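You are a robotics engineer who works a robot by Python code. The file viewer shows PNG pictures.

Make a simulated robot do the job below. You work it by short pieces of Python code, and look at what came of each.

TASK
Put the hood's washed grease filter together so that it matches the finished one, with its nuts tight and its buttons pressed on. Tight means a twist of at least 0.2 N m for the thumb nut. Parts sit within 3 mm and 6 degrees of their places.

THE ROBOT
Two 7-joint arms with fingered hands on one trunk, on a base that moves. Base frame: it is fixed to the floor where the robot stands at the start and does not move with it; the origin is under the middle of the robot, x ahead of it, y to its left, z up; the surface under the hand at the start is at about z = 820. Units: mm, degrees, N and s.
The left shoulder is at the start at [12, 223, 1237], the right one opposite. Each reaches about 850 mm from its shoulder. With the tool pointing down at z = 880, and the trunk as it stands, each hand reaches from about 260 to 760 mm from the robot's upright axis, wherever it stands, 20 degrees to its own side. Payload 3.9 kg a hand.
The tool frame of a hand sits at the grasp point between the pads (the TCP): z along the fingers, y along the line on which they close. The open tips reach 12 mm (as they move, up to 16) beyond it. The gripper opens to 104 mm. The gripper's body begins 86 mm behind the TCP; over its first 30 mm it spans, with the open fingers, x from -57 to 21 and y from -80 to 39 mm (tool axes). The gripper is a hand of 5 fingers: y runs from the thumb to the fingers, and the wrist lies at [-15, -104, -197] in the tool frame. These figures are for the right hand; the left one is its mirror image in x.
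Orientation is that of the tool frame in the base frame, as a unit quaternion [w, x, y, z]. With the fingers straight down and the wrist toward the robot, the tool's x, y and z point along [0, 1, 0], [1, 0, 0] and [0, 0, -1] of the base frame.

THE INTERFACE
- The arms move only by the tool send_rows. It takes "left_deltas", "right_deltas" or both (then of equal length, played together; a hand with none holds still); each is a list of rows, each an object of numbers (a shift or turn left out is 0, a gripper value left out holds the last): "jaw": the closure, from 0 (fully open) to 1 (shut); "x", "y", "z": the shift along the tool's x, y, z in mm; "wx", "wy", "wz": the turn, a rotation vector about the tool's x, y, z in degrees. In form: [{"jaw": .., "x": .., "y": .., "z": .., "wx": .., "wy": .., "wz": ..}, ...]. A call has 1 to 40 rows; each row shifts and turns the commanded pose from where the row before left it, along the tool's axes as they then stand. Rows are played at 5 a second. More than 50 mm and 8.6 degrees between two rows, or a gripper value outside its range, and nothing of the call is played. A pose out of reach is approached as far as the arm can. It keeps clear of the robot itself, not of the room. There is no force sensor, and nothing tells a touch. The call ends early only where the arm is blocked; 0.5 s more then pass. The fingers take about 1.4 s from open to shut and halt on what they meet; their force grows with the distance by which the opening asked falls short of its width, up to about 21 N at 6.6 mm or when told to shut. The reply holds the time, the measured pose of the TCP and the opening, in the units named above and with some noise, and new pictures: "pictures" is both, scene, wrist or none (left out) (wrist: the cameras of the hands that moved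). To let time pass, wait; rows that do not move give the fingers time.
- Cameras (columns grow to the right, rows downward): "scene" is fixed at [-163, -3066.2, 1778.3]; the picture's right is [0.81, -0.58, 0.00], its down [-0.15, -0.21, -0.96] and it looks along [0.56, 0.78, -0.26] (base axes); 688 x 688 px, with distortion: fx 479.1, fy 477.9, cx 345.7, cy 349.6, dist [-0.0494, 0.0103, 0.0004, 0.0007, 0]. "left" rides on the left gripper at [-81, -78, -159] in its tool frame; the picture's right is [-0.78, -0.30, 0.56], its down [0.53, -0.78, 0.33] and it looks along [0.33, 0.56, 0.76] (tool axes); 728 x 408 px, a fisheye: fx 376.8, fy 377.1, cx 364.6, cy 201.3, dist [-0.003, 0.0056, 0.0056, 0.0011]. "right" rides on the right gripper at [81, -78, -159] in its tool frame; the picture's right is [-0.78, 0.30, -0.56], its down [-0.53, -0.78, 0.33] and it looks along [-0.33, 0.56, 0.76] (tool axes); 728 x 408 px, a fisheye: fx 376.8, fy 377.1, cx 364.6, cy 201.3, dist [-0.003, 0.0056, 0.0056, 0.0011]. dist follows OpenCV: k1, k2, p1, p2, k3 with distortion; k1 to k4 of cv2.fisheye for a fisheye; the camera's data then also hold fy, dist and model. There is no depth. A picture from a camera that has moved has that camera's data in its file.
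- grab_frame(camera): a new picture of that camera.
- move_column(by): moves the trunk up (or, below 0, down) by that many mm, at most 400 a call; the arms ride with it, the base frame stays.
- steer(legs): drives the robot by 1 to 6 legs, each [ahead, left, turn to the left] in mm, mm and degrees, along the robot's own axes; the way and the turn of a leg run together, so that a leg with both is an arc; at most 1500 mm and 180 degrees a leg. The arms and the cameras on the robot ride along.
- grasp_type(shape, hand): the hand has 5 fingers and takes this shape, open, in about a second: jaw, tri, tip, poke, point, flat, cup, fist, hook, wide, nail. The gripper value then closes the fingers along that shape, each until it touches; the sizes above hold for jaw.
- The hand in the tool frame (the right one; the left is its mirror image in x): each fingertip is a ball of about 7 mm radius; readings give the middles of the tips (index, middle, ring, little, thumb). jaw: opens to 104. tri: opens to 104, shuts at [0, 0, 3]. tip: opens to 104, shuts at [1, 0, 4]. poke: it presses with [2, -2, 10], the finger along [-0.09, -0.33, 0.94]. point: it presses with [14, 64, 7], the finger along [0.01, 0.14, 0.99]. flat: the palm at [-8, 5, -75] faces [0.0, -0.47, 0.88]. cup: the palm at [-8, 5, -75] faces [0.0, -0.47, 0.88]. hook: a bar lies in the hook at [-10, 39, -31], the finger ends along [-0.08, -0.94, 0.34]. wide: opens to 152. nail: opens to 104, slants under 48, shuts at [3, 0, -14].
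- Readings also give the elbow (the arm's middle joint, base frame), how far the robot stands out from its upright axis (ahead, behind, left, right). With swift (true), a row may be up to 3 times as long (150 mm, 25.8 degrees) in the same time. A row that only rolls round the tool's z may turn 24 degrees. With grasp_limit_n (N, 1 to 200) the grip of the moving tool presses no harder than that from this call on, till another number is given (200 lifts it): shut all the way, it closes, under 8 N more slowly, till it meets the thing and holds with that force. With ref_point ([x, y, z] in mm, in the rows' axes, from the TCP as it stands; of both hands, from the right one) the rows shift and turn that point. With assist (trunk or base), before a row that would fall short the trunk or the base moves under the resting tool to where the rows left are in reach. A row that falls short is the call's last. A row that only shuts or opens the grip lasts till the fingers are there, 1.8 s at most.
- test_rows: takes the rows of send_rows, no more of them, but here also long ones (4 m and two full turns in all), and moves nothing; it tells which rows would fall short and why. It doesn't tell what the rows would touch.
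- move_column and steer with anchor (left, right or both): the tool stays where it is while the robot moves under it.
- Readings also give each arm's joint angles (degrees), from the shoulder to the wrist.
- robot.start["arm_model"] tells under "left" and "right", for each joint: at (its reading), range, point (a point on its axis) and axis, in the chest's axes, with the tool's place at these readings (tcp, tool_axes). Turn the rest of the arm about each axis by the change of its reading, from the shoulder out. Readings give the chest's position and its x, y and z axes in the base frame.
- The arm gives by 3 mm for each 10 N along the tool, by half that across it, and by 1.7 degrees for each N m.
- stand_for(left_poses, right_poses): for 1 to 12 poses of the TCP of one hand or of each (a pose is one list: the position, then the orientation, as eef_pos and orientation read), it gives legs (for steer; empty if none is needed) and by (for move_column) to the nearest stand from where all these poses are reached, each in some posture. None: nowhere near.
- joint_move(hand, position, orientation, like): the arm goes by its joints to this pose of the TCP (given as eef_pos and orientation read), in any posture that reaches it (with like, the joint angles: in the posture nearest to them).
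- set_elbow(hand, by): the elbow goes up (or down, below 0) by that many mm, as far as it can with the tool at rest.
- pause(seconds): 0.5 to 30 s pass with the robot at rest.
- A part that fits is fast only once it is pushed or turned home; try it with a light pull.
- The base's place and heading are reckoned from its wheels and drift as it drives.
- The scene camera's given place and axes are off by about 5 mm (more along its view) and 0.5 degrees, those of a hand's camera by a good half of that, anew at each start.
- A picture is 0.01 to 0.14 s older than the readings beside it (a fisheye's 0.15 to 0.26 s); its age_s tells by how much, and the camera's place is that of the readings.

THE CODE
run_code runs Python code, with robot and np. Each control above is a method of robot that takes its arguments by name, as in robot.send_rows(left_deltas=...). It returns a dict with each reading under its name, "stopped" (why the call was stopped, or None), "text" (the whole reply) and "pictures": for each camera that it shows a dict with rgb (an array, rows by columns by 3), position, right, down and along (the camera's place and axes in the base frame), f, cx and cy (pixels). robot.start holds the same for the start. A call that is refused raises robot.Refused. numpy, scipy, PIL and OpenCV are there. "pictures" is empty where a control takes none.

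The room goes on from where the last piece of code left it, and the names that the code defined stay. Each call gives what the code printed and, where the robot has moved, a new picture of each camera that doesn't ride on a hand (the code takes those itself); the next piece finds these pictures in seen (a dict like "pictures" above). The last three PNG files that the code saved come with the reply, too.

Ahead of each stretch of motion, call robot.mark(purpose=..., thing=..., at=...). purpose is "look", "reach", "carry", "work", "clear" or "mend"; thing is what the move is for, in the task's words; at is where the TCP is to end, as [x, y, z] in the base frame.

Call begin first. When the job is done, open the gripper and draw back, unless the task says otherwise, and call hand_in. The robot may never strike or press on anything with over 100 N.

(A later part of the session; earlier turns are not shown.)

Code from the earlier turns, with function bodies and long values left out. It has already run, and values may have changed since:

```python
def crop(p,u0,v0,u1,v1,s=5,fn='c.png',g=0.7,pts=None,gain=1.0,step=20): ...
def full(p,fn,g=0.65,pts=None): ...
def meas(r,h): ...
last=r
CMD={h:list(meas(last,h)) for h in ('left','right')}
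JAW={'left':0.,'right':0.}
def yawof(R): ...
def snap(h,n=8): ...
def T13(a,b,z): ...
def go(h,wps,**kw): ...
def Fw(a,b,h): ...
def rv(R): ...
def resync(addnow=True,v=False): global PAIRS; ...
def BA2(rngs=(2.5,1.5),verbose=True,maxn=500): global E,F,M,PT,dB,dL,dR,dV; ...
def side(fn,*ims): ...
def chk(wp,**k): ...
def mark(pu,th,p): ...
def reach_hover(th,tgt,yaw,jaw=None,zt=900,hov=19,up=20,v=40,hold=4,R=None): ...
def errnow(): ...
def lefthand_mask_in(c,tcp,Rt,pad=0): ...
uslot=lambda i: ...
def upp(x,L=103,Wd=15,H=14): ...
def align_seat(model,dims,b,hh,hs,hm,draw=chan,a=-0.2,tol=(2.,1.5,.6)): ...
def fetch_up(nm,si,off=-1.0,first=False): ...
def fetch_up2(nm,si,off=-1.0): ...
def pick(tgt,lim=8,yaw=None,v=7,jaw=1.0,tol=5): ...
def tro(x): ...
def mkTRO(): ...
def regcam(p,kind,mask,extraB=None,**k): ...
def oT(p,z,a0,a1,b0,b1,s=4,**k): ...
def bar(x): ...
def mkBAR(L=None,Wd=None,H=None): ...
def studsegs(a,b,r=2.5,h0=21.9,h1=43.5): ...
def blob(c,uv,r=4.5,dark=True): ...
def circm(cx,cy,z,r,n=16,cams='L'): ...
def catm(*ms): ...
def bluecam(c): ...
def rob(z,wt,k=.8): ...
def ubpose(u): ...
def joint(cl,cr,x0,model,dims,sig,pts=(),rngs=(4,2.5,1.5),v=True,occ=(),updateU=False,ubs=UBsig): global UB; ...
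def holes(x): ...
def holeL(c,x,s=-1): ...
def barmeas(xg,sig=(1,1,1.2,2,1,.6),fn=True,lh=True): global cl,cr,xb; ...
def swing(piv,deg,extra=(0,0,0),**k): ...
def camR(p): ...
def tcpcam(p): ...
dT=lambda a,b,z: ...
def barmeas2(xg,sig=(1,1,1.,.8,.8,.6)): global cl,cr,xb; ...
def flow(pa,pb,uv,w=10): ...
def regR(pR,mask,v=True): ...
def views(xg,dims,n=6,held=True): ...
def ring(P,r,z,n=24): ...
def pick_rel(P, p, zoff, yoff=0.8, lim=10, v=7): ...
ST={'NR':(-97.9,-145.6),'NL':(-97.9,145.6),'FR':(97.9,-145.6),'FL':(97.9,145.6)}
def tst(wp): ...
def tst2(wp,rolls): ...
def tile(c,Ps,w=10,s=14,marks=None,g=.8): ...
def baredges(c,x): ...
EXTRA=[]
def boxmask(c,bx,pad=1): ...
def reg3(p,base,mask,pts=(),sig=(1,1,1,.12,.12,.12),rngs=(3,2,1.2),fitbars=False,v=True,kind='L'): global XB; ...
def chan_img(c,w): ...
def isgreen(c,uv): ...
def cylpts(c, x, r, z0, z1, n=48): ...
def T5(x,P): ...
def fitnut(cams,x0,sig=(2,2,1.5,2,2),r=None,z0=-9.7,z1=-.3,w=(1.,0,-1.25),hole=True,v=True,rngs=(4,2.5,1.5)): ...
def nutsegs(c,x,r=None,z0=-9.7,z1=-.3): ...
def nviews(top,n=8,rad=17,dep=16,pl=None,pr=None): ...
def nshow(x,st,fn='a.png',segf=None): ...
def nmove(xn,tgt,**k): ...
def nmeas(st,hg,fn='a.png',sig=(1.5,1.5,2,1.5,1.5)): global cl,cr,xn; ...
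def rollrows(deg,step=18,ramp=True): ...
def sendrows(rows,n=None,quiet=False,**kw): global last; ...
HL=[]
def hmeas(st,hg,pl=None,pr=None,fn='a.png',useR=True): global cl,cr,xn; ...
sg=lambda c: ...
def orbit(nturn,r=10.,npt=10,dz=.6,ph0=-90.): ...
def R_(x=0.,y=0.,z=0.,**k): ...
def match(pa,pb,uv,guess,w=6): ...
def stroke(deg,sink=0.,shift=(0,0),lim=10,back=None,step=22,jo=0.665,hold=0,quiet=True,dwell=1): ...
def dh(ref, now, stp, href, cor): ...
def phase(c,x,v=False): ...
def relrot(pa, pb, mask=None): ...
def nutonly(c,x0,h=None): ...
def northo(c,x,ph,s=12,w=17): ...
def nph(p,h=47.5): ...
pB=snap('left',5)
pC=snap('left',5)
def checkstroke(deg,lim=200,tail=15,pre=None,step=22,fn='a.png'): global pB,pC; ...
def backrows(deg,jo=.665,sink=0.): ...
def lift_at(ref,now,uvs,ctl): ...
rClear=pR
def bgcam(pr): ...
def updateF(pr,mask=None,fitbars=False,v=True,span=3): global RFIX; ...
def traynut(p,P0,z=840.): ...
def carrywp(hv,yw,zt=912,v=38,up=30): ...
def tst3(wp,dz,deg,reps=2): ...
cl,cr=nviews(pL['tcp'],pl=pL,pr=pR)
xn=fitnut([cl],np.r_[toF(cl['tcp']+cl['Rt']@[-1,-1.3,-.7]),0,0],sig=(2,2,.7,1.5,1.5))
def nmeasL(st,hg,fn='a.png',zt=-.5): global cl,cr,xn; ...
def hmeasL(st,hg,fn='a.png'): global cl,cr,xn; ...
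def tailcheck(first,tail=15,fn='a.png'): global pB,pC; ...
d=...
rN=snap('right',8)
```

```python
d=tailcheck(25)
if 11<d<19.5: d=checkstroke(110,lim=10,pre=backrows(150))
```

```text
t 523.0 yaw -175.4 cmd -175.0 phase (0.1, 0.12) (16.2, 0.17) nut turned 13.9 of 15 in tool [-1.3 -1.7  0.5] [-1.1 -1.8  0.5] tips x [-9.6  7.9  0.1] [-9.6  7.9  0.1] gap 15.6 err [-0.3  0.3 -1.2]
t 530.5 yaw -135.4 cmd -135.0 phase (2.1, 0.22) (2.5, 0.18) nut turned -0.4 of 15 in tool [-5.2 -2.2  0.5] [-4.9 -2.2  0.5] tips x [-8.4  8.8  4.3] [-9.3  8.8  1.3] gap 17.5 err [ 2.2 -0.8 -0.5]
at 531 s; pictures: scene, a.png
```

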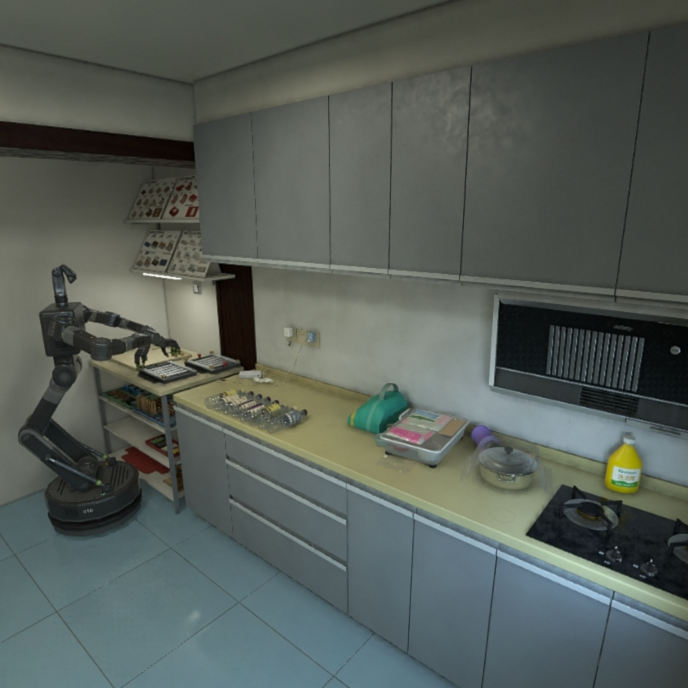

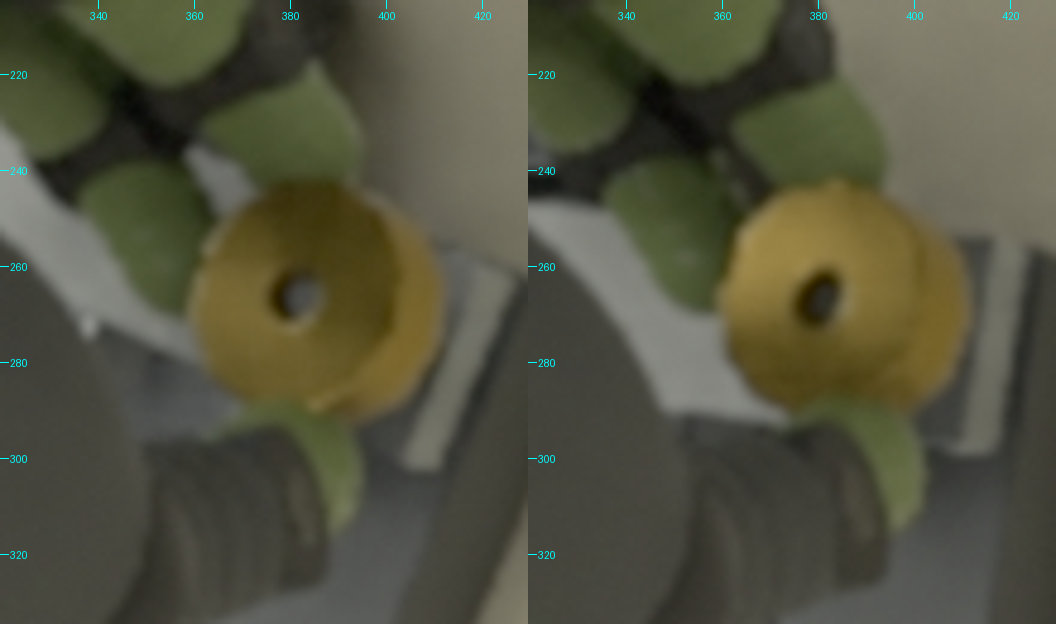

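```python
sendrows([R_(jaw=.665)]+[R_()]*2)
pD=snap('left',5); rD=snap('right',5); a=nph(pD); print(a[:2]); print('C->D',relrot(pC,pD))
for uv in [(198,354),(195,318),(73,126),(128,97),(296,210),(321,202)]: print(uv,flow(rN,rD,uv,6))
side('a.png',crop(pC,300,190,480,360,4.5,None,.6),crop(pD,300,190,480,360,4.5,None,.6))
```

```text
t 532.3 left pos [483.3 -10.1 869.2] yaw -135.39 err [-0.1  0.2 -0.3] [-0.15 -0.07 -0.39] gap 34.2 stop None
   tips [[-9.3, 23.8, 3.5], [9.6, 24.7, 3.8], [0.4, -25.5, 2.9]] q [54.5, 57.6, -73.7, 100.3, 106.7, -73.5, -86.3] elb [394.9, 298.0, 1131.3]
((3.1, 0.16), array([-1.8, -1.7,  0.5]))
C->D (array([0.38, 0.14, 0.03]), array([-1.63,  0.58, -0.44]), 117, np.float64(0.36))
(198, 354) [-0.4   0.    0.99]
(195, 318) [-0.4   0.    0.97]
(73, 126) [-0.2  0.   1. ]
(128, 97) [-0.2   0.    0.99]
(296, 210) [0.   0.   0.98]
(321, 202) [-0.2   0.    0.99]
at 532 s; pictures: scene, a.png
```

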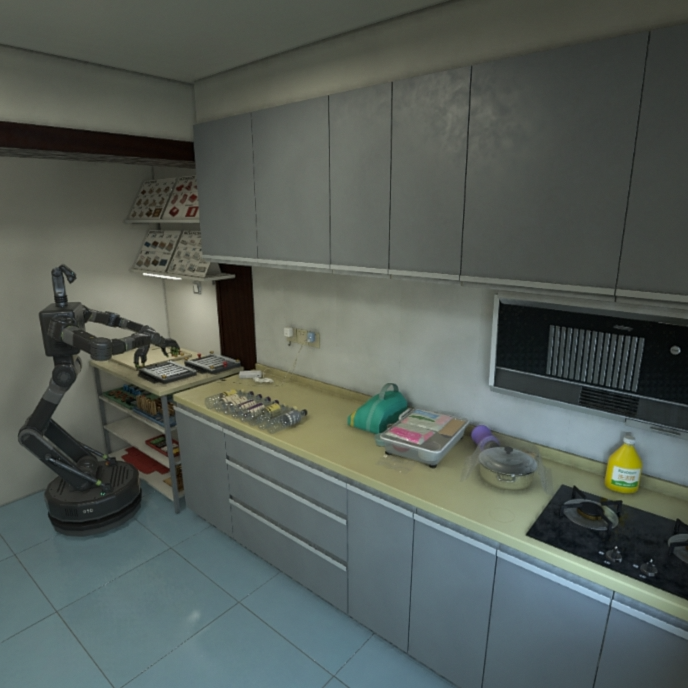

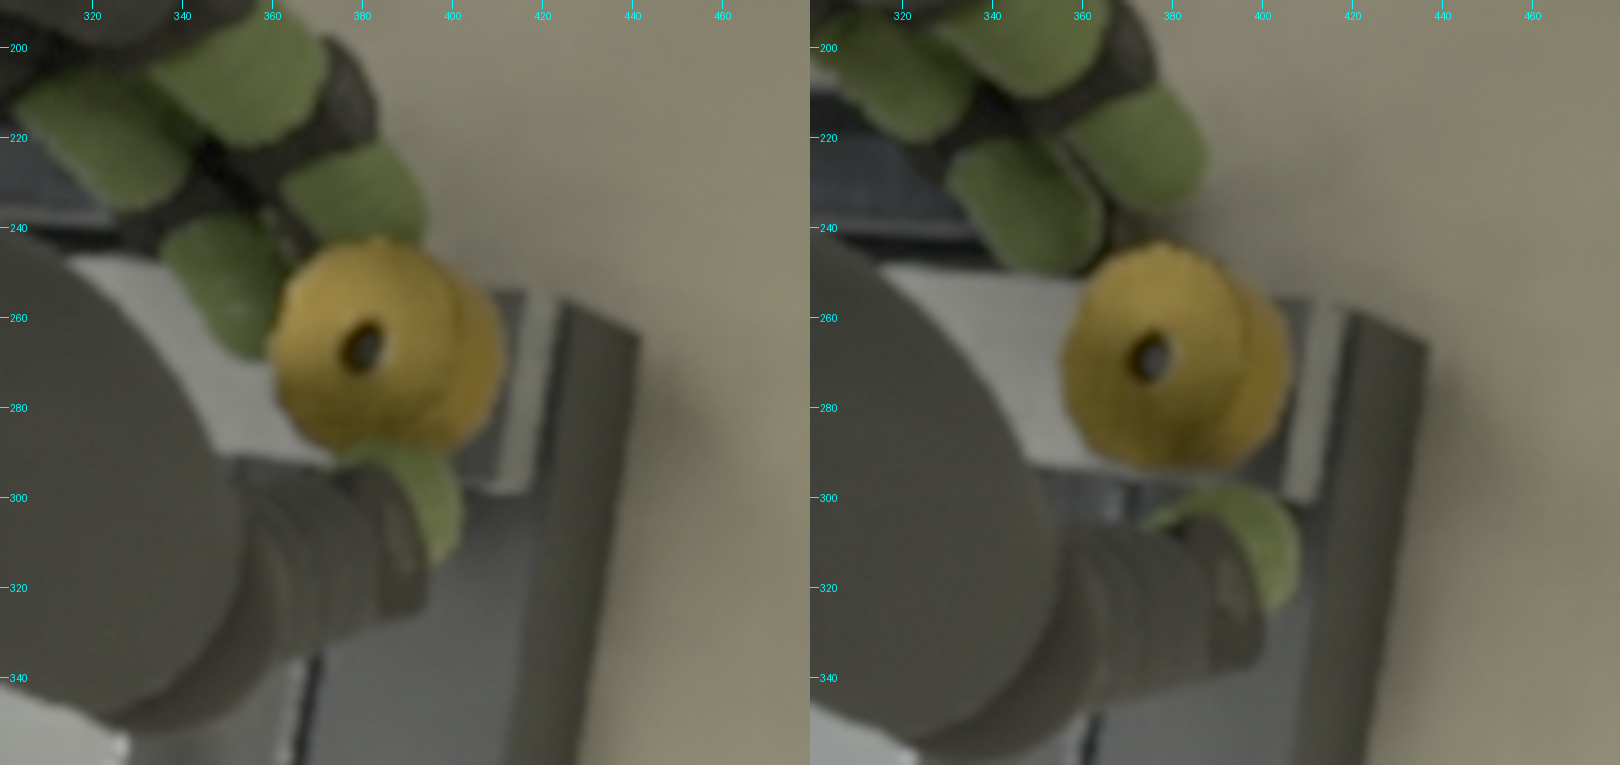

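```python
def firm(shift,steps=(10,10,10),fn='a.png'):
    global pC
    sendrows([R_(shift[0],shift[1],shift[2] if len(shift)>2 else 0),dict(jaw=1.0),R_()],grasp_limit_n=200,quiet=True)
    ps=[]; y0=yawof(CMD['left'][1])
    for s_ in (0,)+tuple(steps):
        if s_: sendrows([dict(wz=s_/2)]*2+[R_()]*2,quiet=True)
        p=snap('left',4); a=nph(p); ps.append(p); Rm=meas(last,'left')[1]
        print('turn',round(y0-yawof(CMD['left'][1]),1),'phase',a[0],'in tool',a[1],'tips',np.array(last['left_fingertips'])[[0,1,4],:2].tolist(),'gap',last['left_finger_gap'],'err',errnow().round(1),'yaw err',round(rv(Rm@CMD['left'][1].T)[2],2))
    pC=ps[-1]
    if fn: side(fn,*[crop(p,330,210,425,330,4.2,None,.6) for p in ps])
    return ps
psNL=firm((-1.3,-.3))
```

```text
turn 0.0 phase (2.0, 0.18) in tool [-0.3 -1.   0.5] tips [[-9.3, 14.1], [7.8, 15.5], [-0.8, -19.7]] gap 17.6 err [0.1 1.9 0.1] yaw err -0.39
turn 10.0 phase (4.1, 0.24) in tool [-0.9 -1.3  0.5] tips [[-9.3, 14.1], [9.1, 13.8], [-2.0, -18.2]] gap 17.6 err [ 1.4  0.2 -0.3] yaw err -0.28
turn 20.0 phase (0.7, 0.16) in tool [-1.3 -1.4  0.5] tips [[-10.6, 14.3], [8.5, 12.9], [-3.0, -18.5]] gap 16.9 err [ 1.4 -0.1 -0.4] yaw err 0.07
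turn 30.0 phase (25.3, 0.22) in tool [-1.2 -1.1  0.5] tips [[-10.6, 14.3], [8.5, 12.9], [-2.6, -18.0]] gap 16.3 err [ 1.5 -0.2 -0.4] yaw err 0.28
at 537 s; pictures: scene, a.png
```

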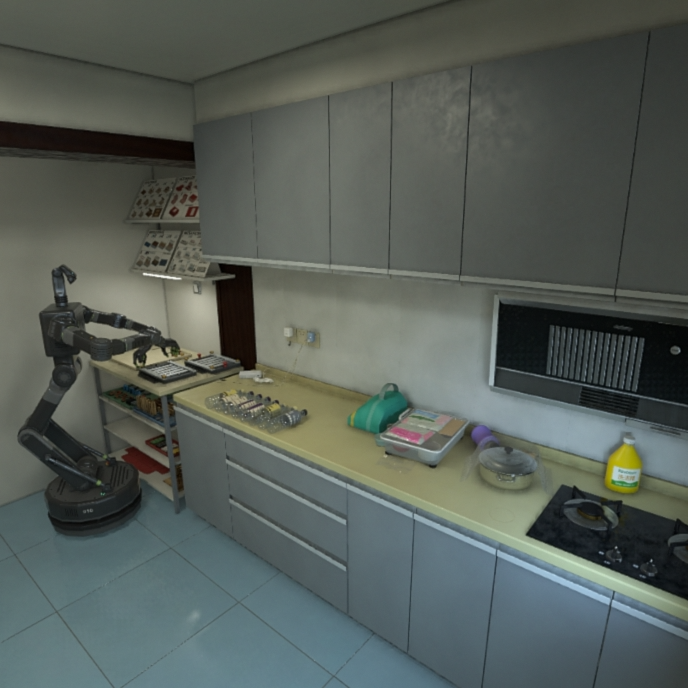

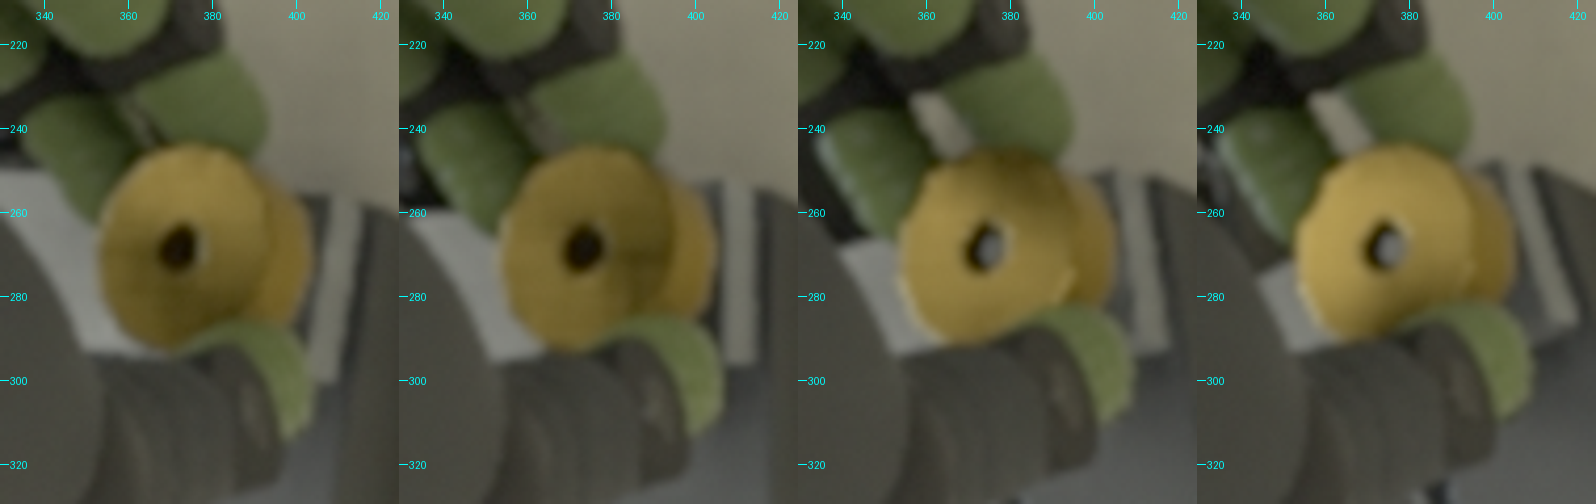

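```python
def letgo(extra=0):
    global pC,pD
    if extra:
        sendrows([dict(wz=extra/2)]*2+[R_()]*2,quiet=True); pC=snap('left',4); a=nph(pC)
        print('phase',a[0],'in tool',a[1],'tips',np.array(last['left_fingertips'])[[0,1,4],:2].tolist(),'err',errnow().round(1),'yaw err',round(rv(meas(last,'left')[1]@CMD['left'][1].T)[2],2))
    q0=np.array(last['left_joint angles'])
    sendrows([R_(jaw=.665)]+[R_()]*2,quiet=True); pD=snap('left',5); a=nph(pD)
    print('open: phase',a[0],'in tool',a[1],'err',errnow().round(1),'yaw err',round(rv(meas(last,'left')[1]@CMD['left'][1].T)[2],2),'dq',(np.array(last['left_joint angles'])-q0).round(1)); print('spring-back',relrot(pC,pD))
letgo(10)
side('a.png',crop(pC,300,190,480,360,4.5,None,.6),crop(pD,300,190,480,360,4.5,None,.6))
```

```text
phase (15.8, 0.24) in tool [-0.6 -1.3  0.5] tips [[-10.6, 14.3], [8.5, 12.9], [-1.9, -18.6]] err [ 1.1  0.3 -0.5] yaw err 0.27
open: phase (12.8, 0.15) in tool [-0.2 -1.8  0.5] err [-1.1  0.9 -1.2] yaw err -0.38 dq [ 0.1 -0.1 -0.1 -0.1  0.  -0.2 -0.2]
spring-back (array([ 0.09,  0.02, -0.37]), array([0.49, 0.03, 0.69]), 147, np.float64(0.52))
at 540 s; pictures: scene, a.png
```

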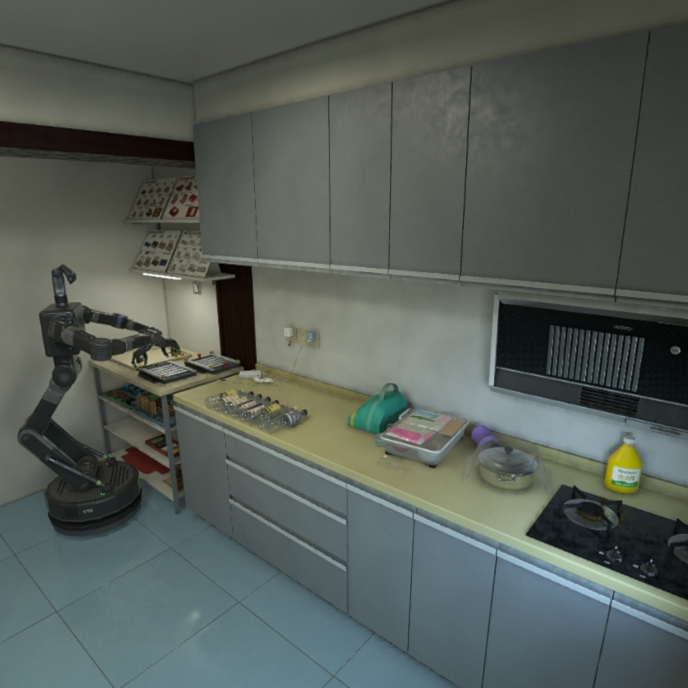

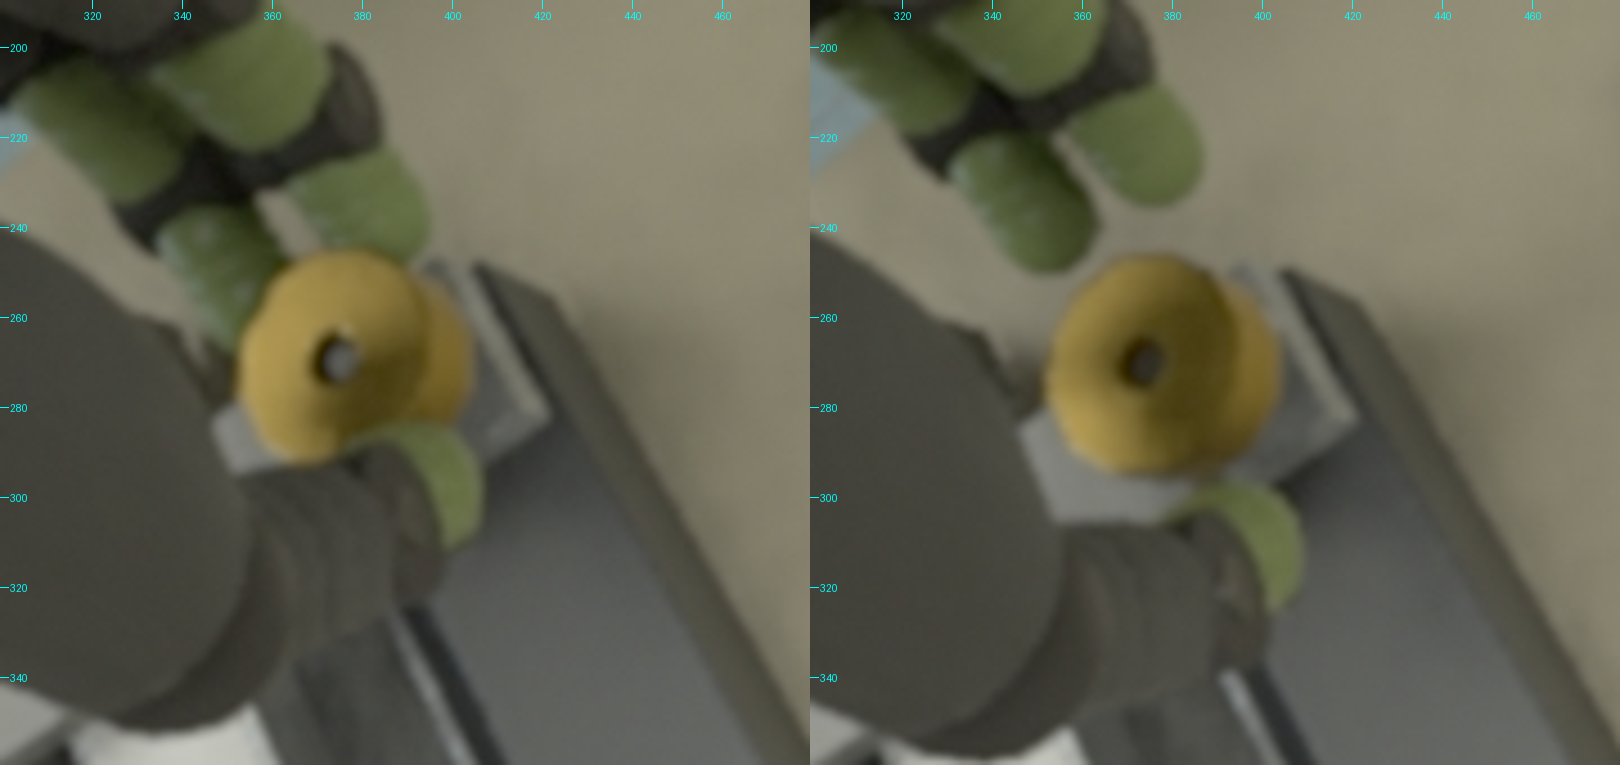

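```python
sendrows(rollrows(-70,23.5),quiet=True)
psNL2=firm((0,-.3),steps=(24,12,12))
```

```text
turn 0.0 phase (15.0, 0.17) in tool [-0.8 -0.2  0.5] tips [[-9.0, 14.6], [7.9, 14.7], [-0.3, -17.9]] gap 18.0 err [ 2.2  0.9 -1.1] yaw err -0.28
turn 24.0 phase (12.1, 0.17) in tool [-2.7 -1.   0.5] tips [[-9.2, 16.1], [8.9, 12.8], [-6.0, -17.0]] gap 16.4 err [ 2.1  0.1 -0.8] yaw err -0.15
turn 36.0 phase (28.3, 0.08) in tool [-1.4 -0.8  0.5] tips [[-8.7, 13.4], [9.2, 15.8], [-0.9, -16.5]] gap 16.4 err [-1.4  3.5 -0.4] yaw err -0.08
turn 48.0 phase (0.6, 0.14) in tool [ 2.2 -0.8  0.5] tips [[-8.7, 13.4], [9.2, 15.8], [-2.5, -16.7]] gap 17.4 err [0.1 2.9 0.6] yaw err 0.33
at 547 s; pictures: scene, a.png
```

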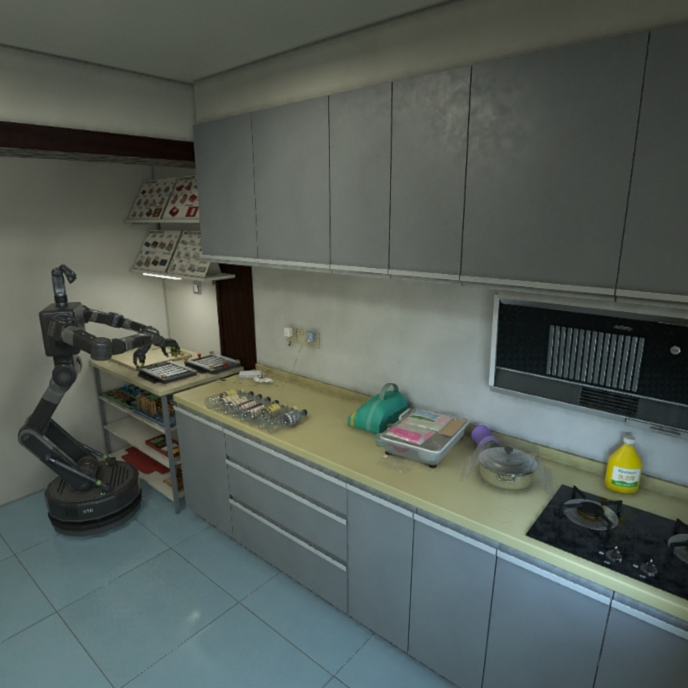

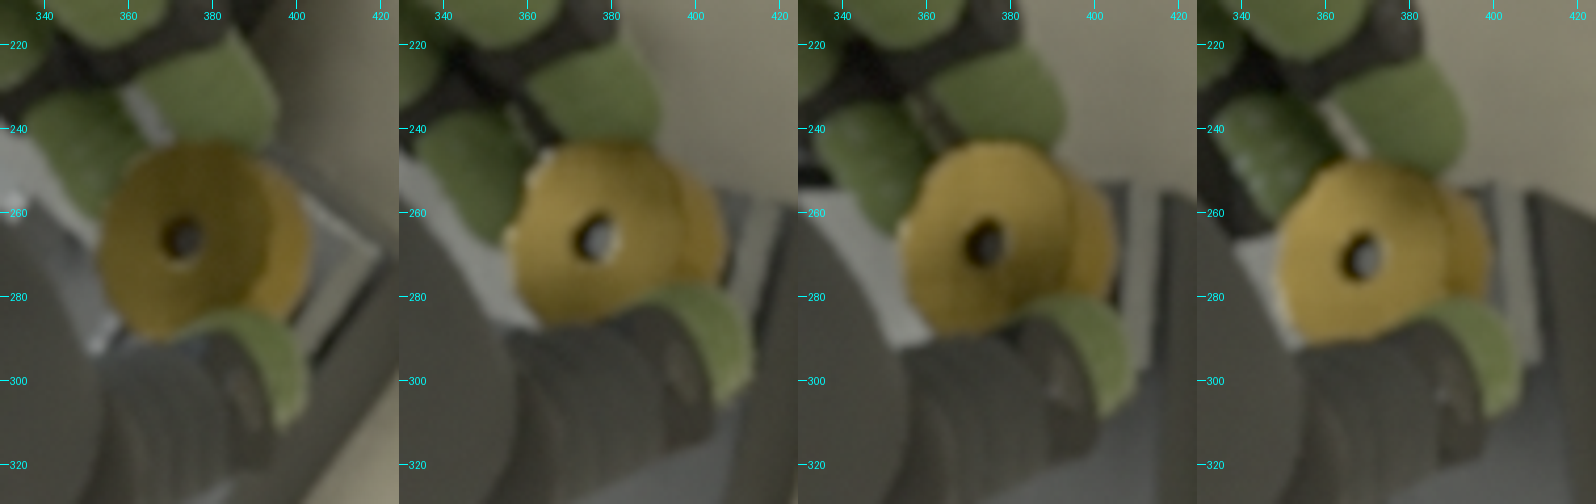

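```python
mark('clear','thumb nut',CMD['left'][0]+[0,0,25])
letgo()
resync()
EXTRA.append([[-112,131,32],[-84,160,49]])
PT['nutA']=T13(793,18,840)
reach_hover('thumb nut',PT['nutA'],0,zt=915,hov=21,up=22,hold=4)
resync()
pL=snap('left',6); pNA=pL; full(pL,'a.png',pts=[PT['nutA'],PT['nutB']])
pR=snap('right',8); rClear2=pR; c=updateF(pR); crop(pR,0,80,340,380,3,'c.png',.6)
P=traynut(pNA,PT['nutA'])
```

```text
open: phase (0.1, 0.19) in tool [-0.3 -2.3  0.5] err [ 1.7  0.  -1. ] yaw err -0.18 dq [ 0.1 -0.4  0.  -0.4 -0.1 -0.2 -0.6]
spring-back (array([ 0.04,  0.06, -0.75]), array([ 1.5 , -3.26,  1.05]), 202, np.float64(0.61))
t 556.8 left pos [770.4 199.1 859.1] yaw -0.49 err [ 2.8 -0.8 -1.9] [-0.08  0.24 -0.49] gap 34.1 stop None
   tips [[-8.5, 24.4, 4.1], [9.2, 25.4, 4.0], [0.5, -25.9, 3.2]] q [58.2, 61.5, -73.9, 69.1, 59.1, -40.3, 35.1] elb [392.0, 309.4, 1150.0]
cam [ 0.11  0.23  0.6  -0.01 -0.01  0.03] 14 dF [-0.41 -0.12  0.04] F [ 611.14 -130.7   821.79   12.09]
reg3 R [-0.11 -0.07  0.33 -0.02 -0.01 -0.  ] (836, np.float64(0.15), [])
nut [221.66 291.75  18.21   0.     0.  ] sd [0.13 0.12 0.01 0.01 0.01] [('L', 43, -0.07, 0.15)] [[-0.2, -0.0]]
[792.4  19.2] in tool [ 2.4 -2.6 20.7]
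at 557 s; pictures: scene, a.png, c.png, b.png
```

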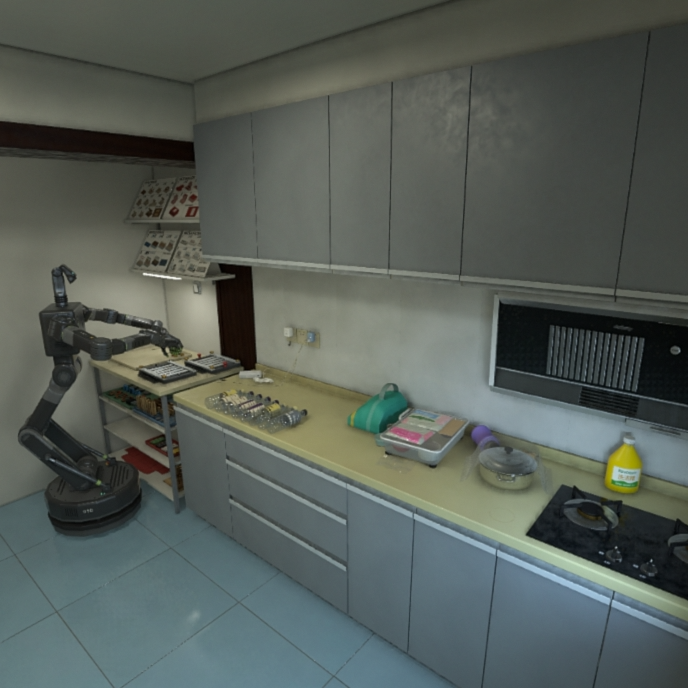

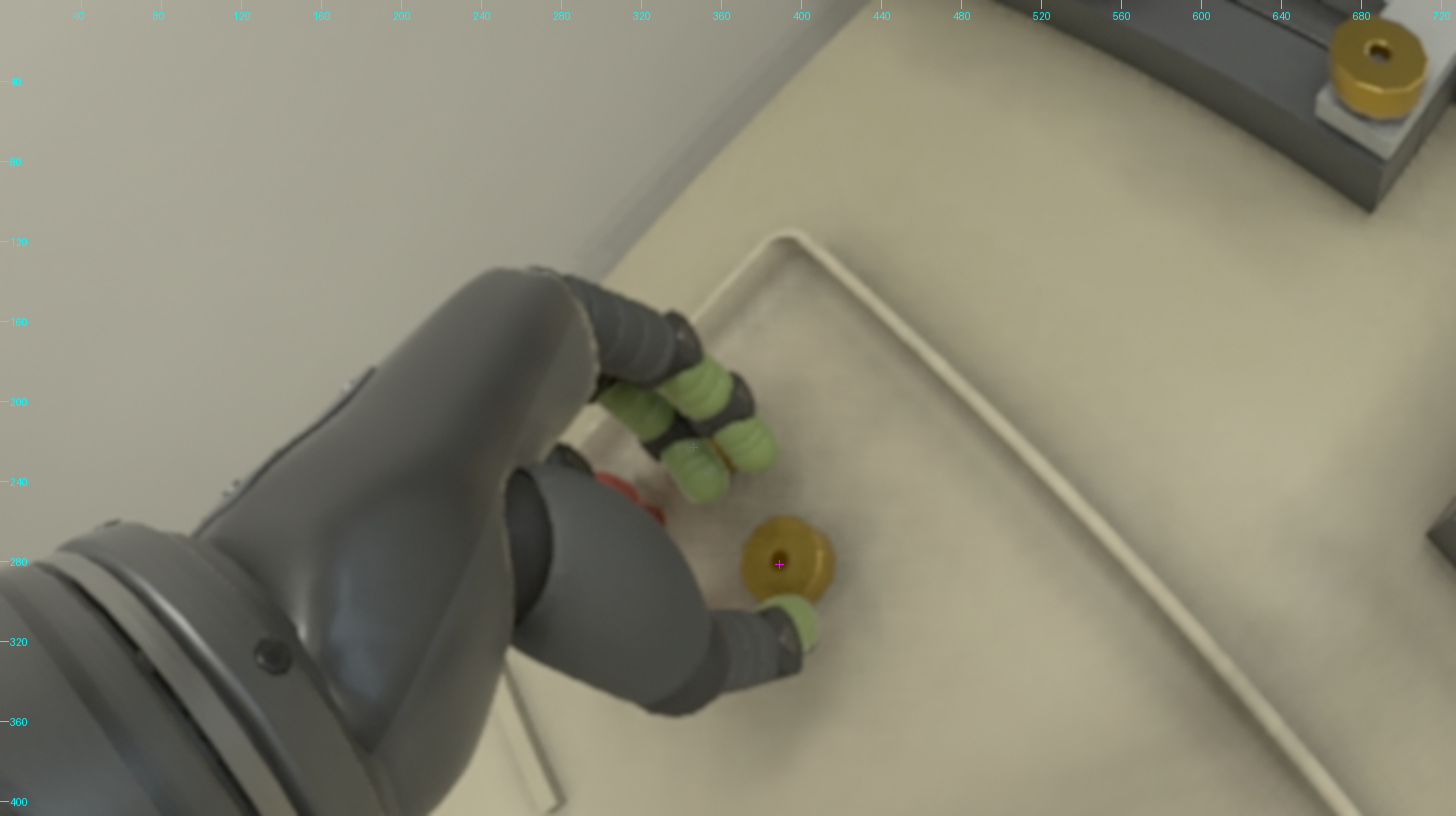

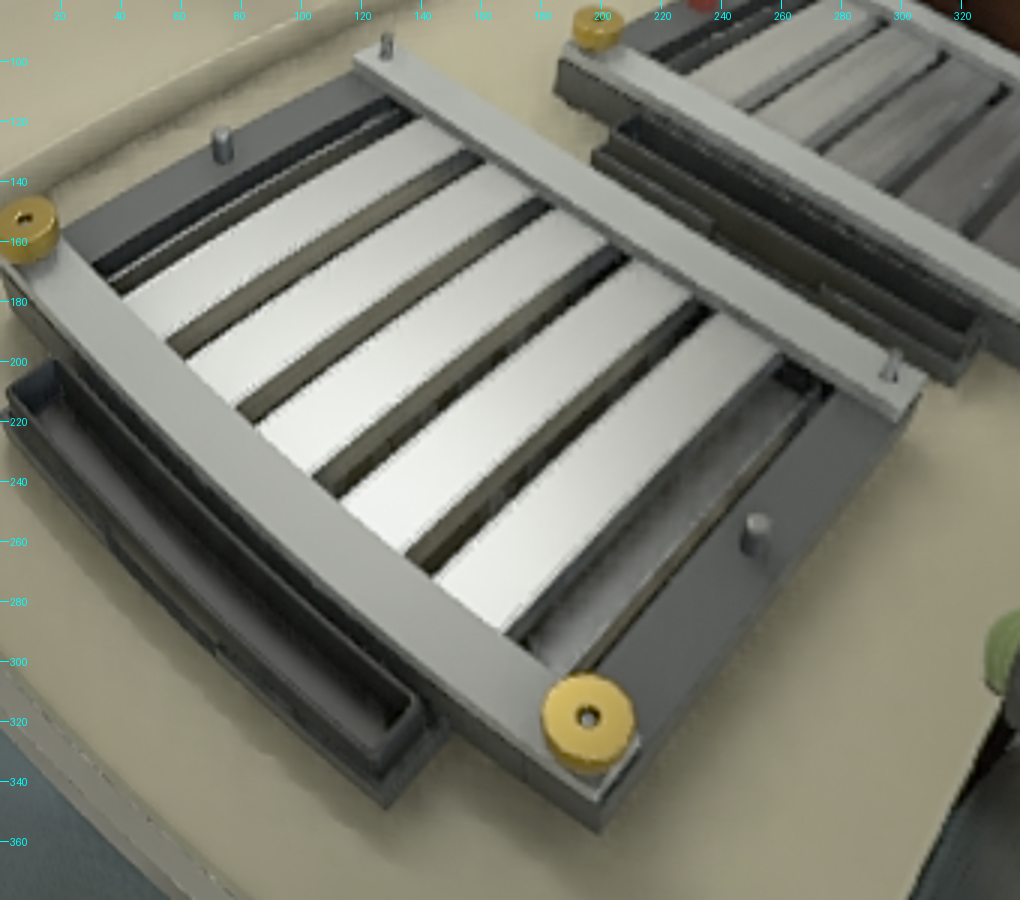

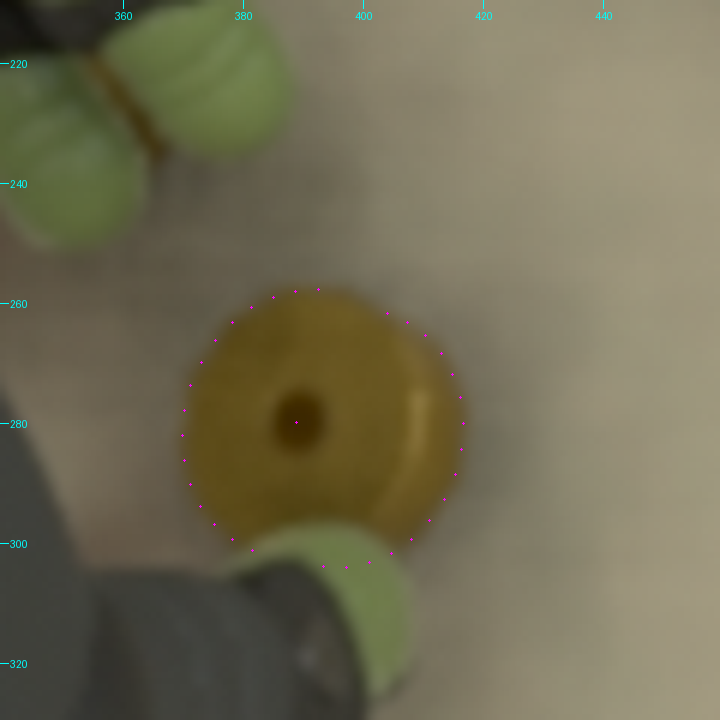

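```python
import inspect
print(CMD['left'][0],yawof(CMD['left'][1]),JAW)
pNA=snap('left',6); P=traynut(pNA,P); full(pNA,'a.png')
```

```text
[767.66619652 199.87347506 860.91189458] -0.011258942195973785 {'left': 0.665, 'right': 0.85}
nut [221.67 291.73  18.21   0.     0.  ] sd [0.13 0.12 0.01 0.01 0.01] [('L', 44, -0.01, 0.12)] [[-0.2, -0.0]]
[792.5  19.2] in tool [ 2.4 -2.6 20.7]
at 557 s; pictures: b.png, a.png
```

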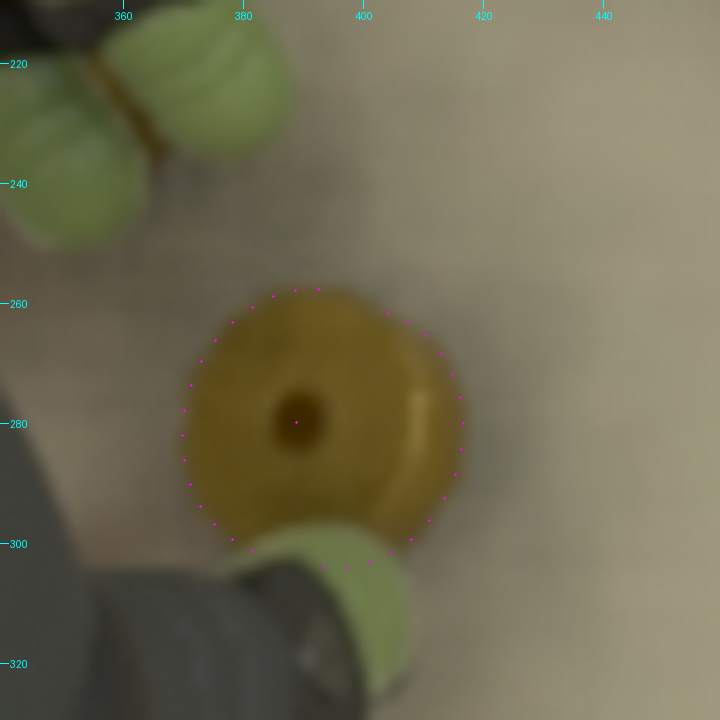

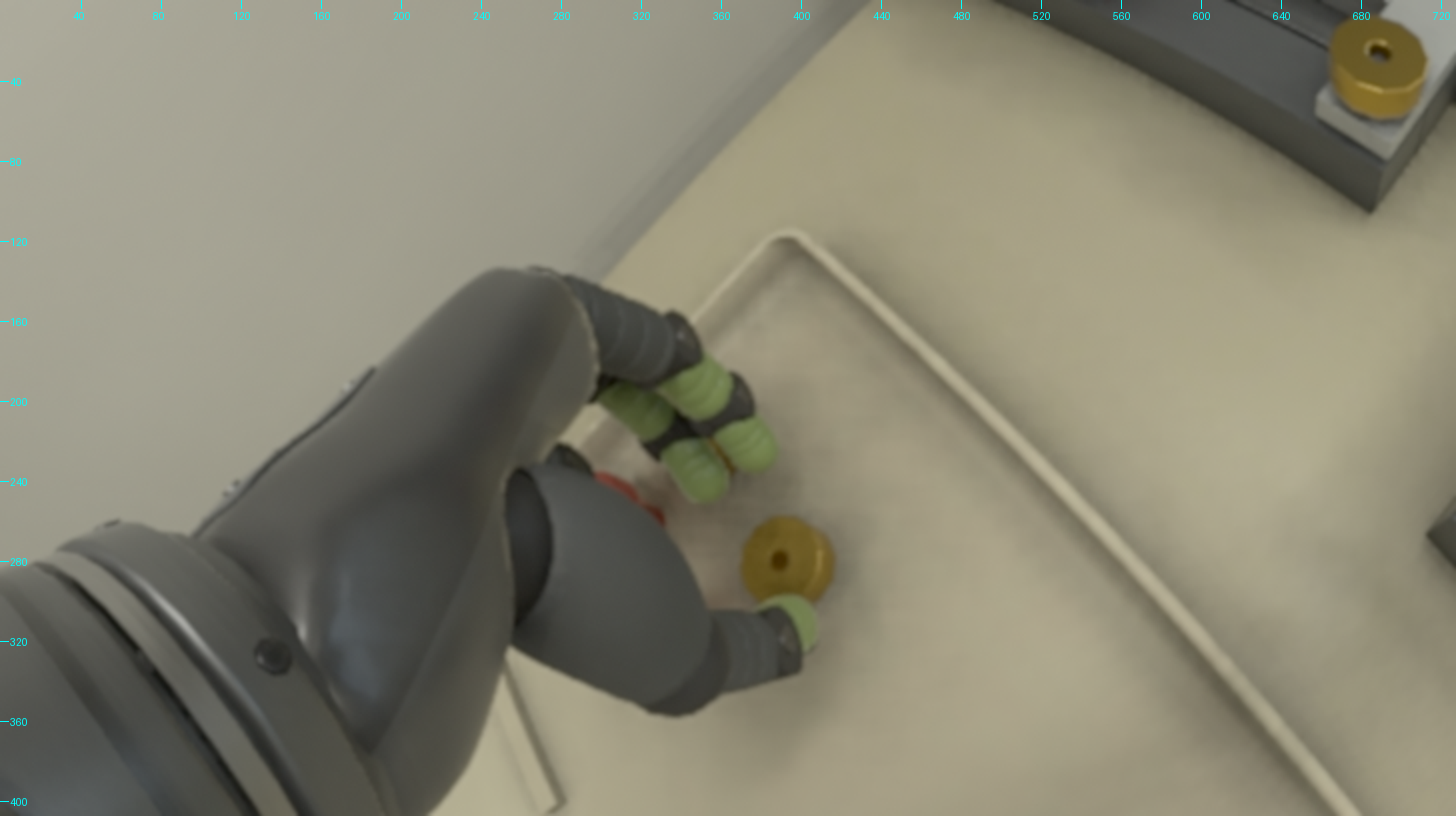

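```python
pick_rel(P,pNA,1.0,yoff=-1.0)
print(last['left_finger_gap'],errnow().round(1),np.array(last['left_fingertips'])[[0,1,4]])
st=ST['FL']
for yw,deg in ((60,200),(50,190),(40,180),(30,180)):
    print(yw,deg,tst3(carrywp(Fw(*st,77),yw),27,deg))
p=snap('left',4); crop(p,320,205,450,335,5,'a.png')
```

```text
t 558.2 left pos [767.4 202.8 843.1] yaw -0.49 err [1.4 0.6 1.9] [ 0.   -0.02 -0.47] gap 34.1 stop None
   tips [[-8.5, 24.4, 4.1], [8.9, 23.2, 3.0], [0.5, -25.9, 3.2]] q [56.3, 60.4, -73.9, 67.1, 58.6, -37.9, 35.1] elb [389.9, 309.0, 1143.2]
t 559.3 left pos [767.  202.  839.9] yaw -0.32 err [ 1.  -0.2 -1.3] [ 0.    0.15 -0.31] gap 19.9 stop None
   tips [[-9.0, 16.0, 3.4], [8.8, 17.2, 3.7], [-0.2, -18.5, 2.4]] q [56.3, 60.4, -74.0, 67.0, 58.8, -37.9, 35.0] elb [389.9, 309.0, 1143.2]
19.9 [ 1.  -0.2 -1.3] [[ -9.   16.    3.4]
 [  8.8  17.2   3.7]
 [ -0.2 -18.5   2.4]]
60 200 (40, 'every row is in reach')
50 190 (39, 'every row is in reach')
40 180 (38, 'every row is in reach')
30 180 (37, 'every row is in reach')
at 559 s; pictures: scene, a.png
```

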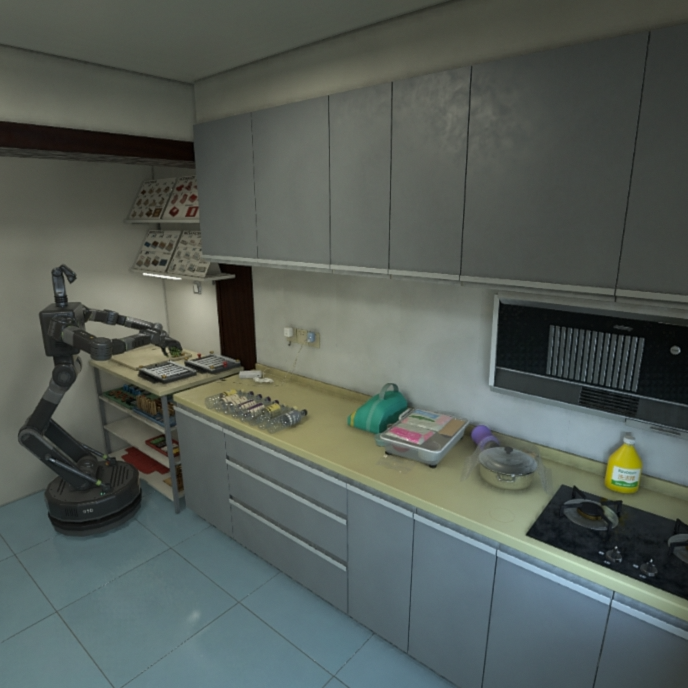

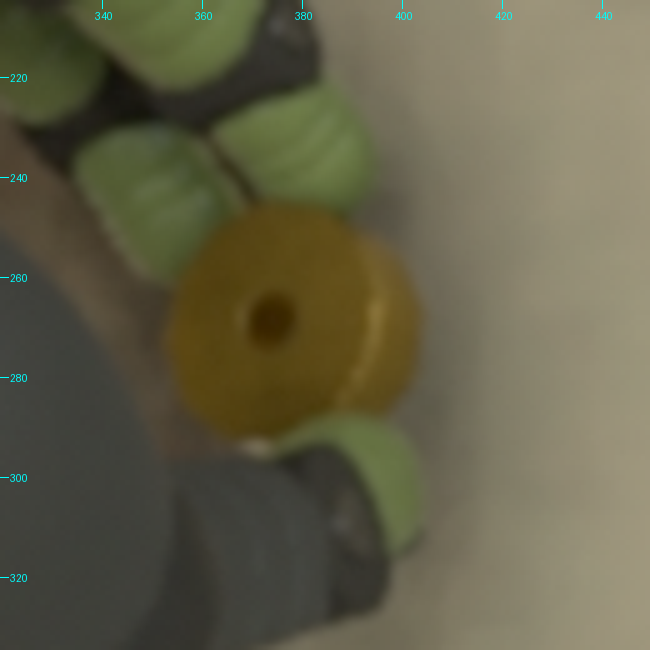

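```python
st=ST['FL']; mark('carry','thumb nut',Fw(*st,50))
go('left',carrywp(Fw(*st,77),55),hold=5); resync()
nmeasL(st,77)
```

```text
t 563.9 left pos [677.1  32.6 899.2] yaw 54.72 err [0.7 0.4 0.4] [ 0.18 -0.18 -0.28] gap 19.7 stop None
   tips [[-9.0, 16.0, 3.4], [8.8, 17.2, 3.7], [1.1, -18.3, 2.9]] q [62.7, 41.7, -74.5, 90.5, 36.1, -103.3, 114.7] elb [448.4, 214.1, 1120.9]
reg3 L [-0.35 -0.79 -1.28 -0.09  0.   -0.15] (117, np.float64(0.26), [])
reg3 R [ 0.58  0.44 -0.1   0.   -0.03  0.01] (823, np.float64(0.18), [])
nut [ 97.87 143.82  78.42   0.05  -0.23] sd [0.19 0.29 0.38 0.9  0.96] [('L', 36, 0.17, 0.27)] [[-0.2, -1.4]]
off [-0.03 -1.78] h 78.42 tcp [ 98.18 144.88  78.01] in tool [-0.58 -0.94 -0.41] err [0.7 0.4 0.4]
at 564 s; pictures: scene, a.png
```

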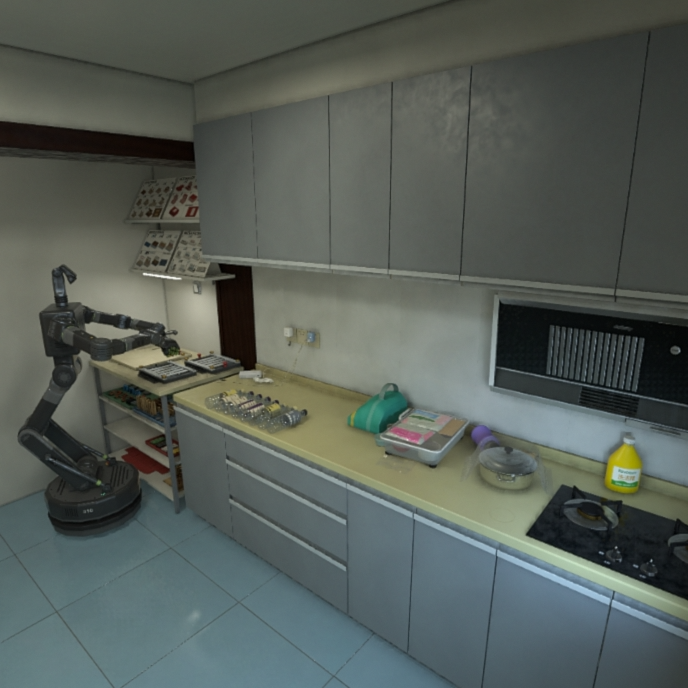

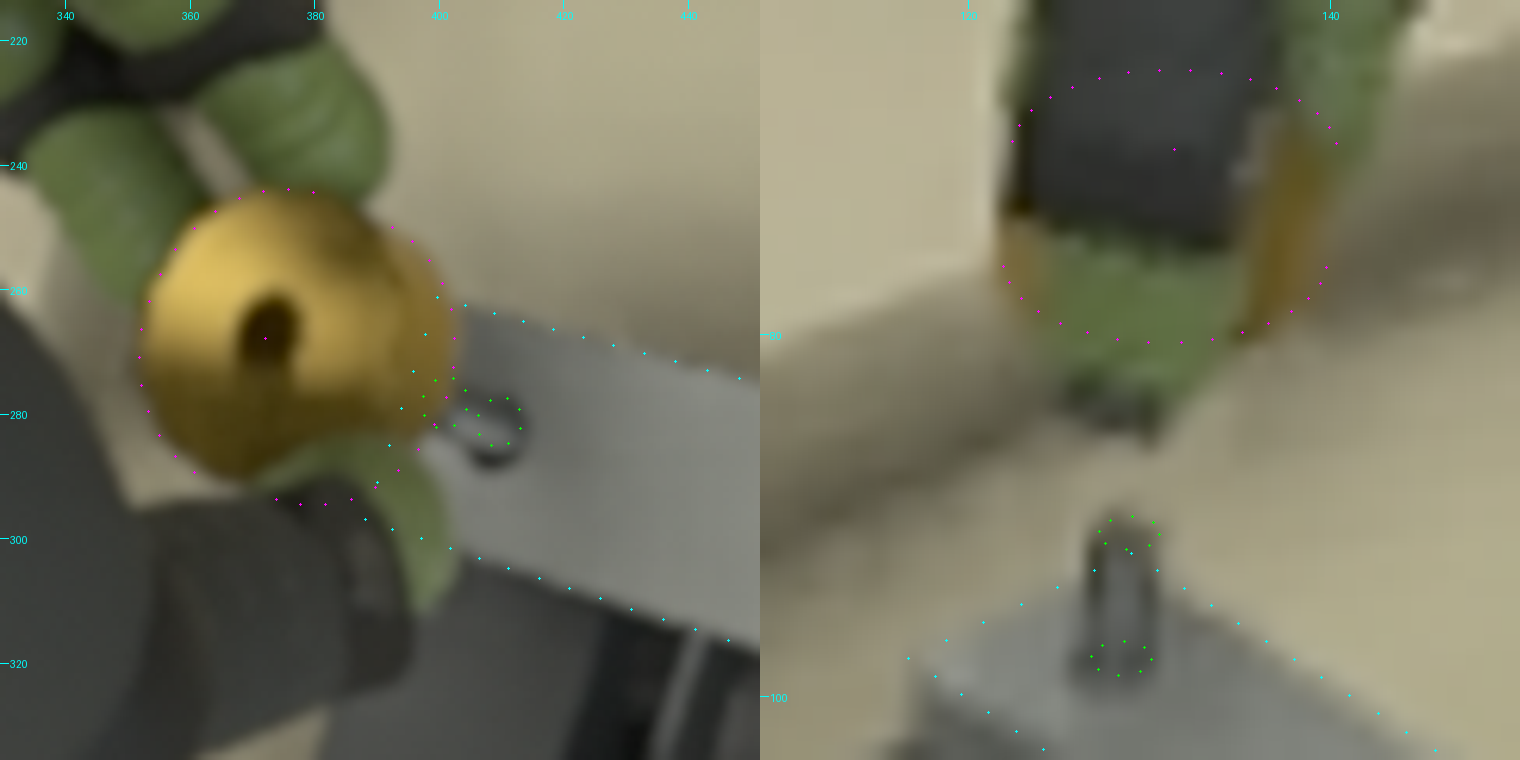

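```python
x2=fitnut([cl,cr],xn,sig=(2,2,1.5,3,3),hole=False)
go('left',[nmove(xn,(*st,73),v=5),nmove(xn,(*st,59.5),v=5)],blend=.4,hold=4)
nmeasL(st,59.5)
x2=fitnut([cl,cr],xn,sig=(2,2,1.5,3,3),hole=False)
```

```text
nut [ 98.2  145.07  76.37   1.86  -0.08] sd [0.28 0.37 0.45 1.76 2.19] [('L', 36, 0.09, 0.2), ('R', 28, -0.08, 0.13)] []
t 565.9 left pos [677.4  33.8 881.8] yaw 54.72 err [ 1.3 -0.1  1.9] [ 0.11 -0.03 -0.28] gap 19.1 stop None
   tips [[-9.0, 16.0, 3.4], [8.9, 15.7, 2.2], [-0.2, -17.6, 3.3]] q [61.0, 41.2, -74.9, 88.8, 34.9, -101.2, 115.1] elb [446.2, 210.6, 1112.8]
reg3 L [-1.24 -0.86 -1.46 -0.1  -0.03 -0.17] (104, np.float64(0.29), [])
reg3 R [ 0.62  0.64 -0.19  0.01 -0.03  0.02] (801, np.float64(0.17), [])
nut [ 98.58 146.51  60.56   0.03  -0.19] sd [0.19 0.29 0.38 0.9  0.96] [('L', 37, 0.21, 0.3)] [[-0.3, -1.1]]
off [0.68 0.91] h 60.56 tcp [ 98.79 147.45  60.19] in tool [-0.55 -0.8  -0.36] err [ 1.3 -0.1  1.9]
nut [ 98.92 147.91  58.11   2.61   0.16] sd [0.27 0.39 0.5  1.87 2.18] [('L', 37, 0.1, 0.2), ('R', 23, -0.11, 0.12)] []
at 566 s; pictures: scene, a.png
```

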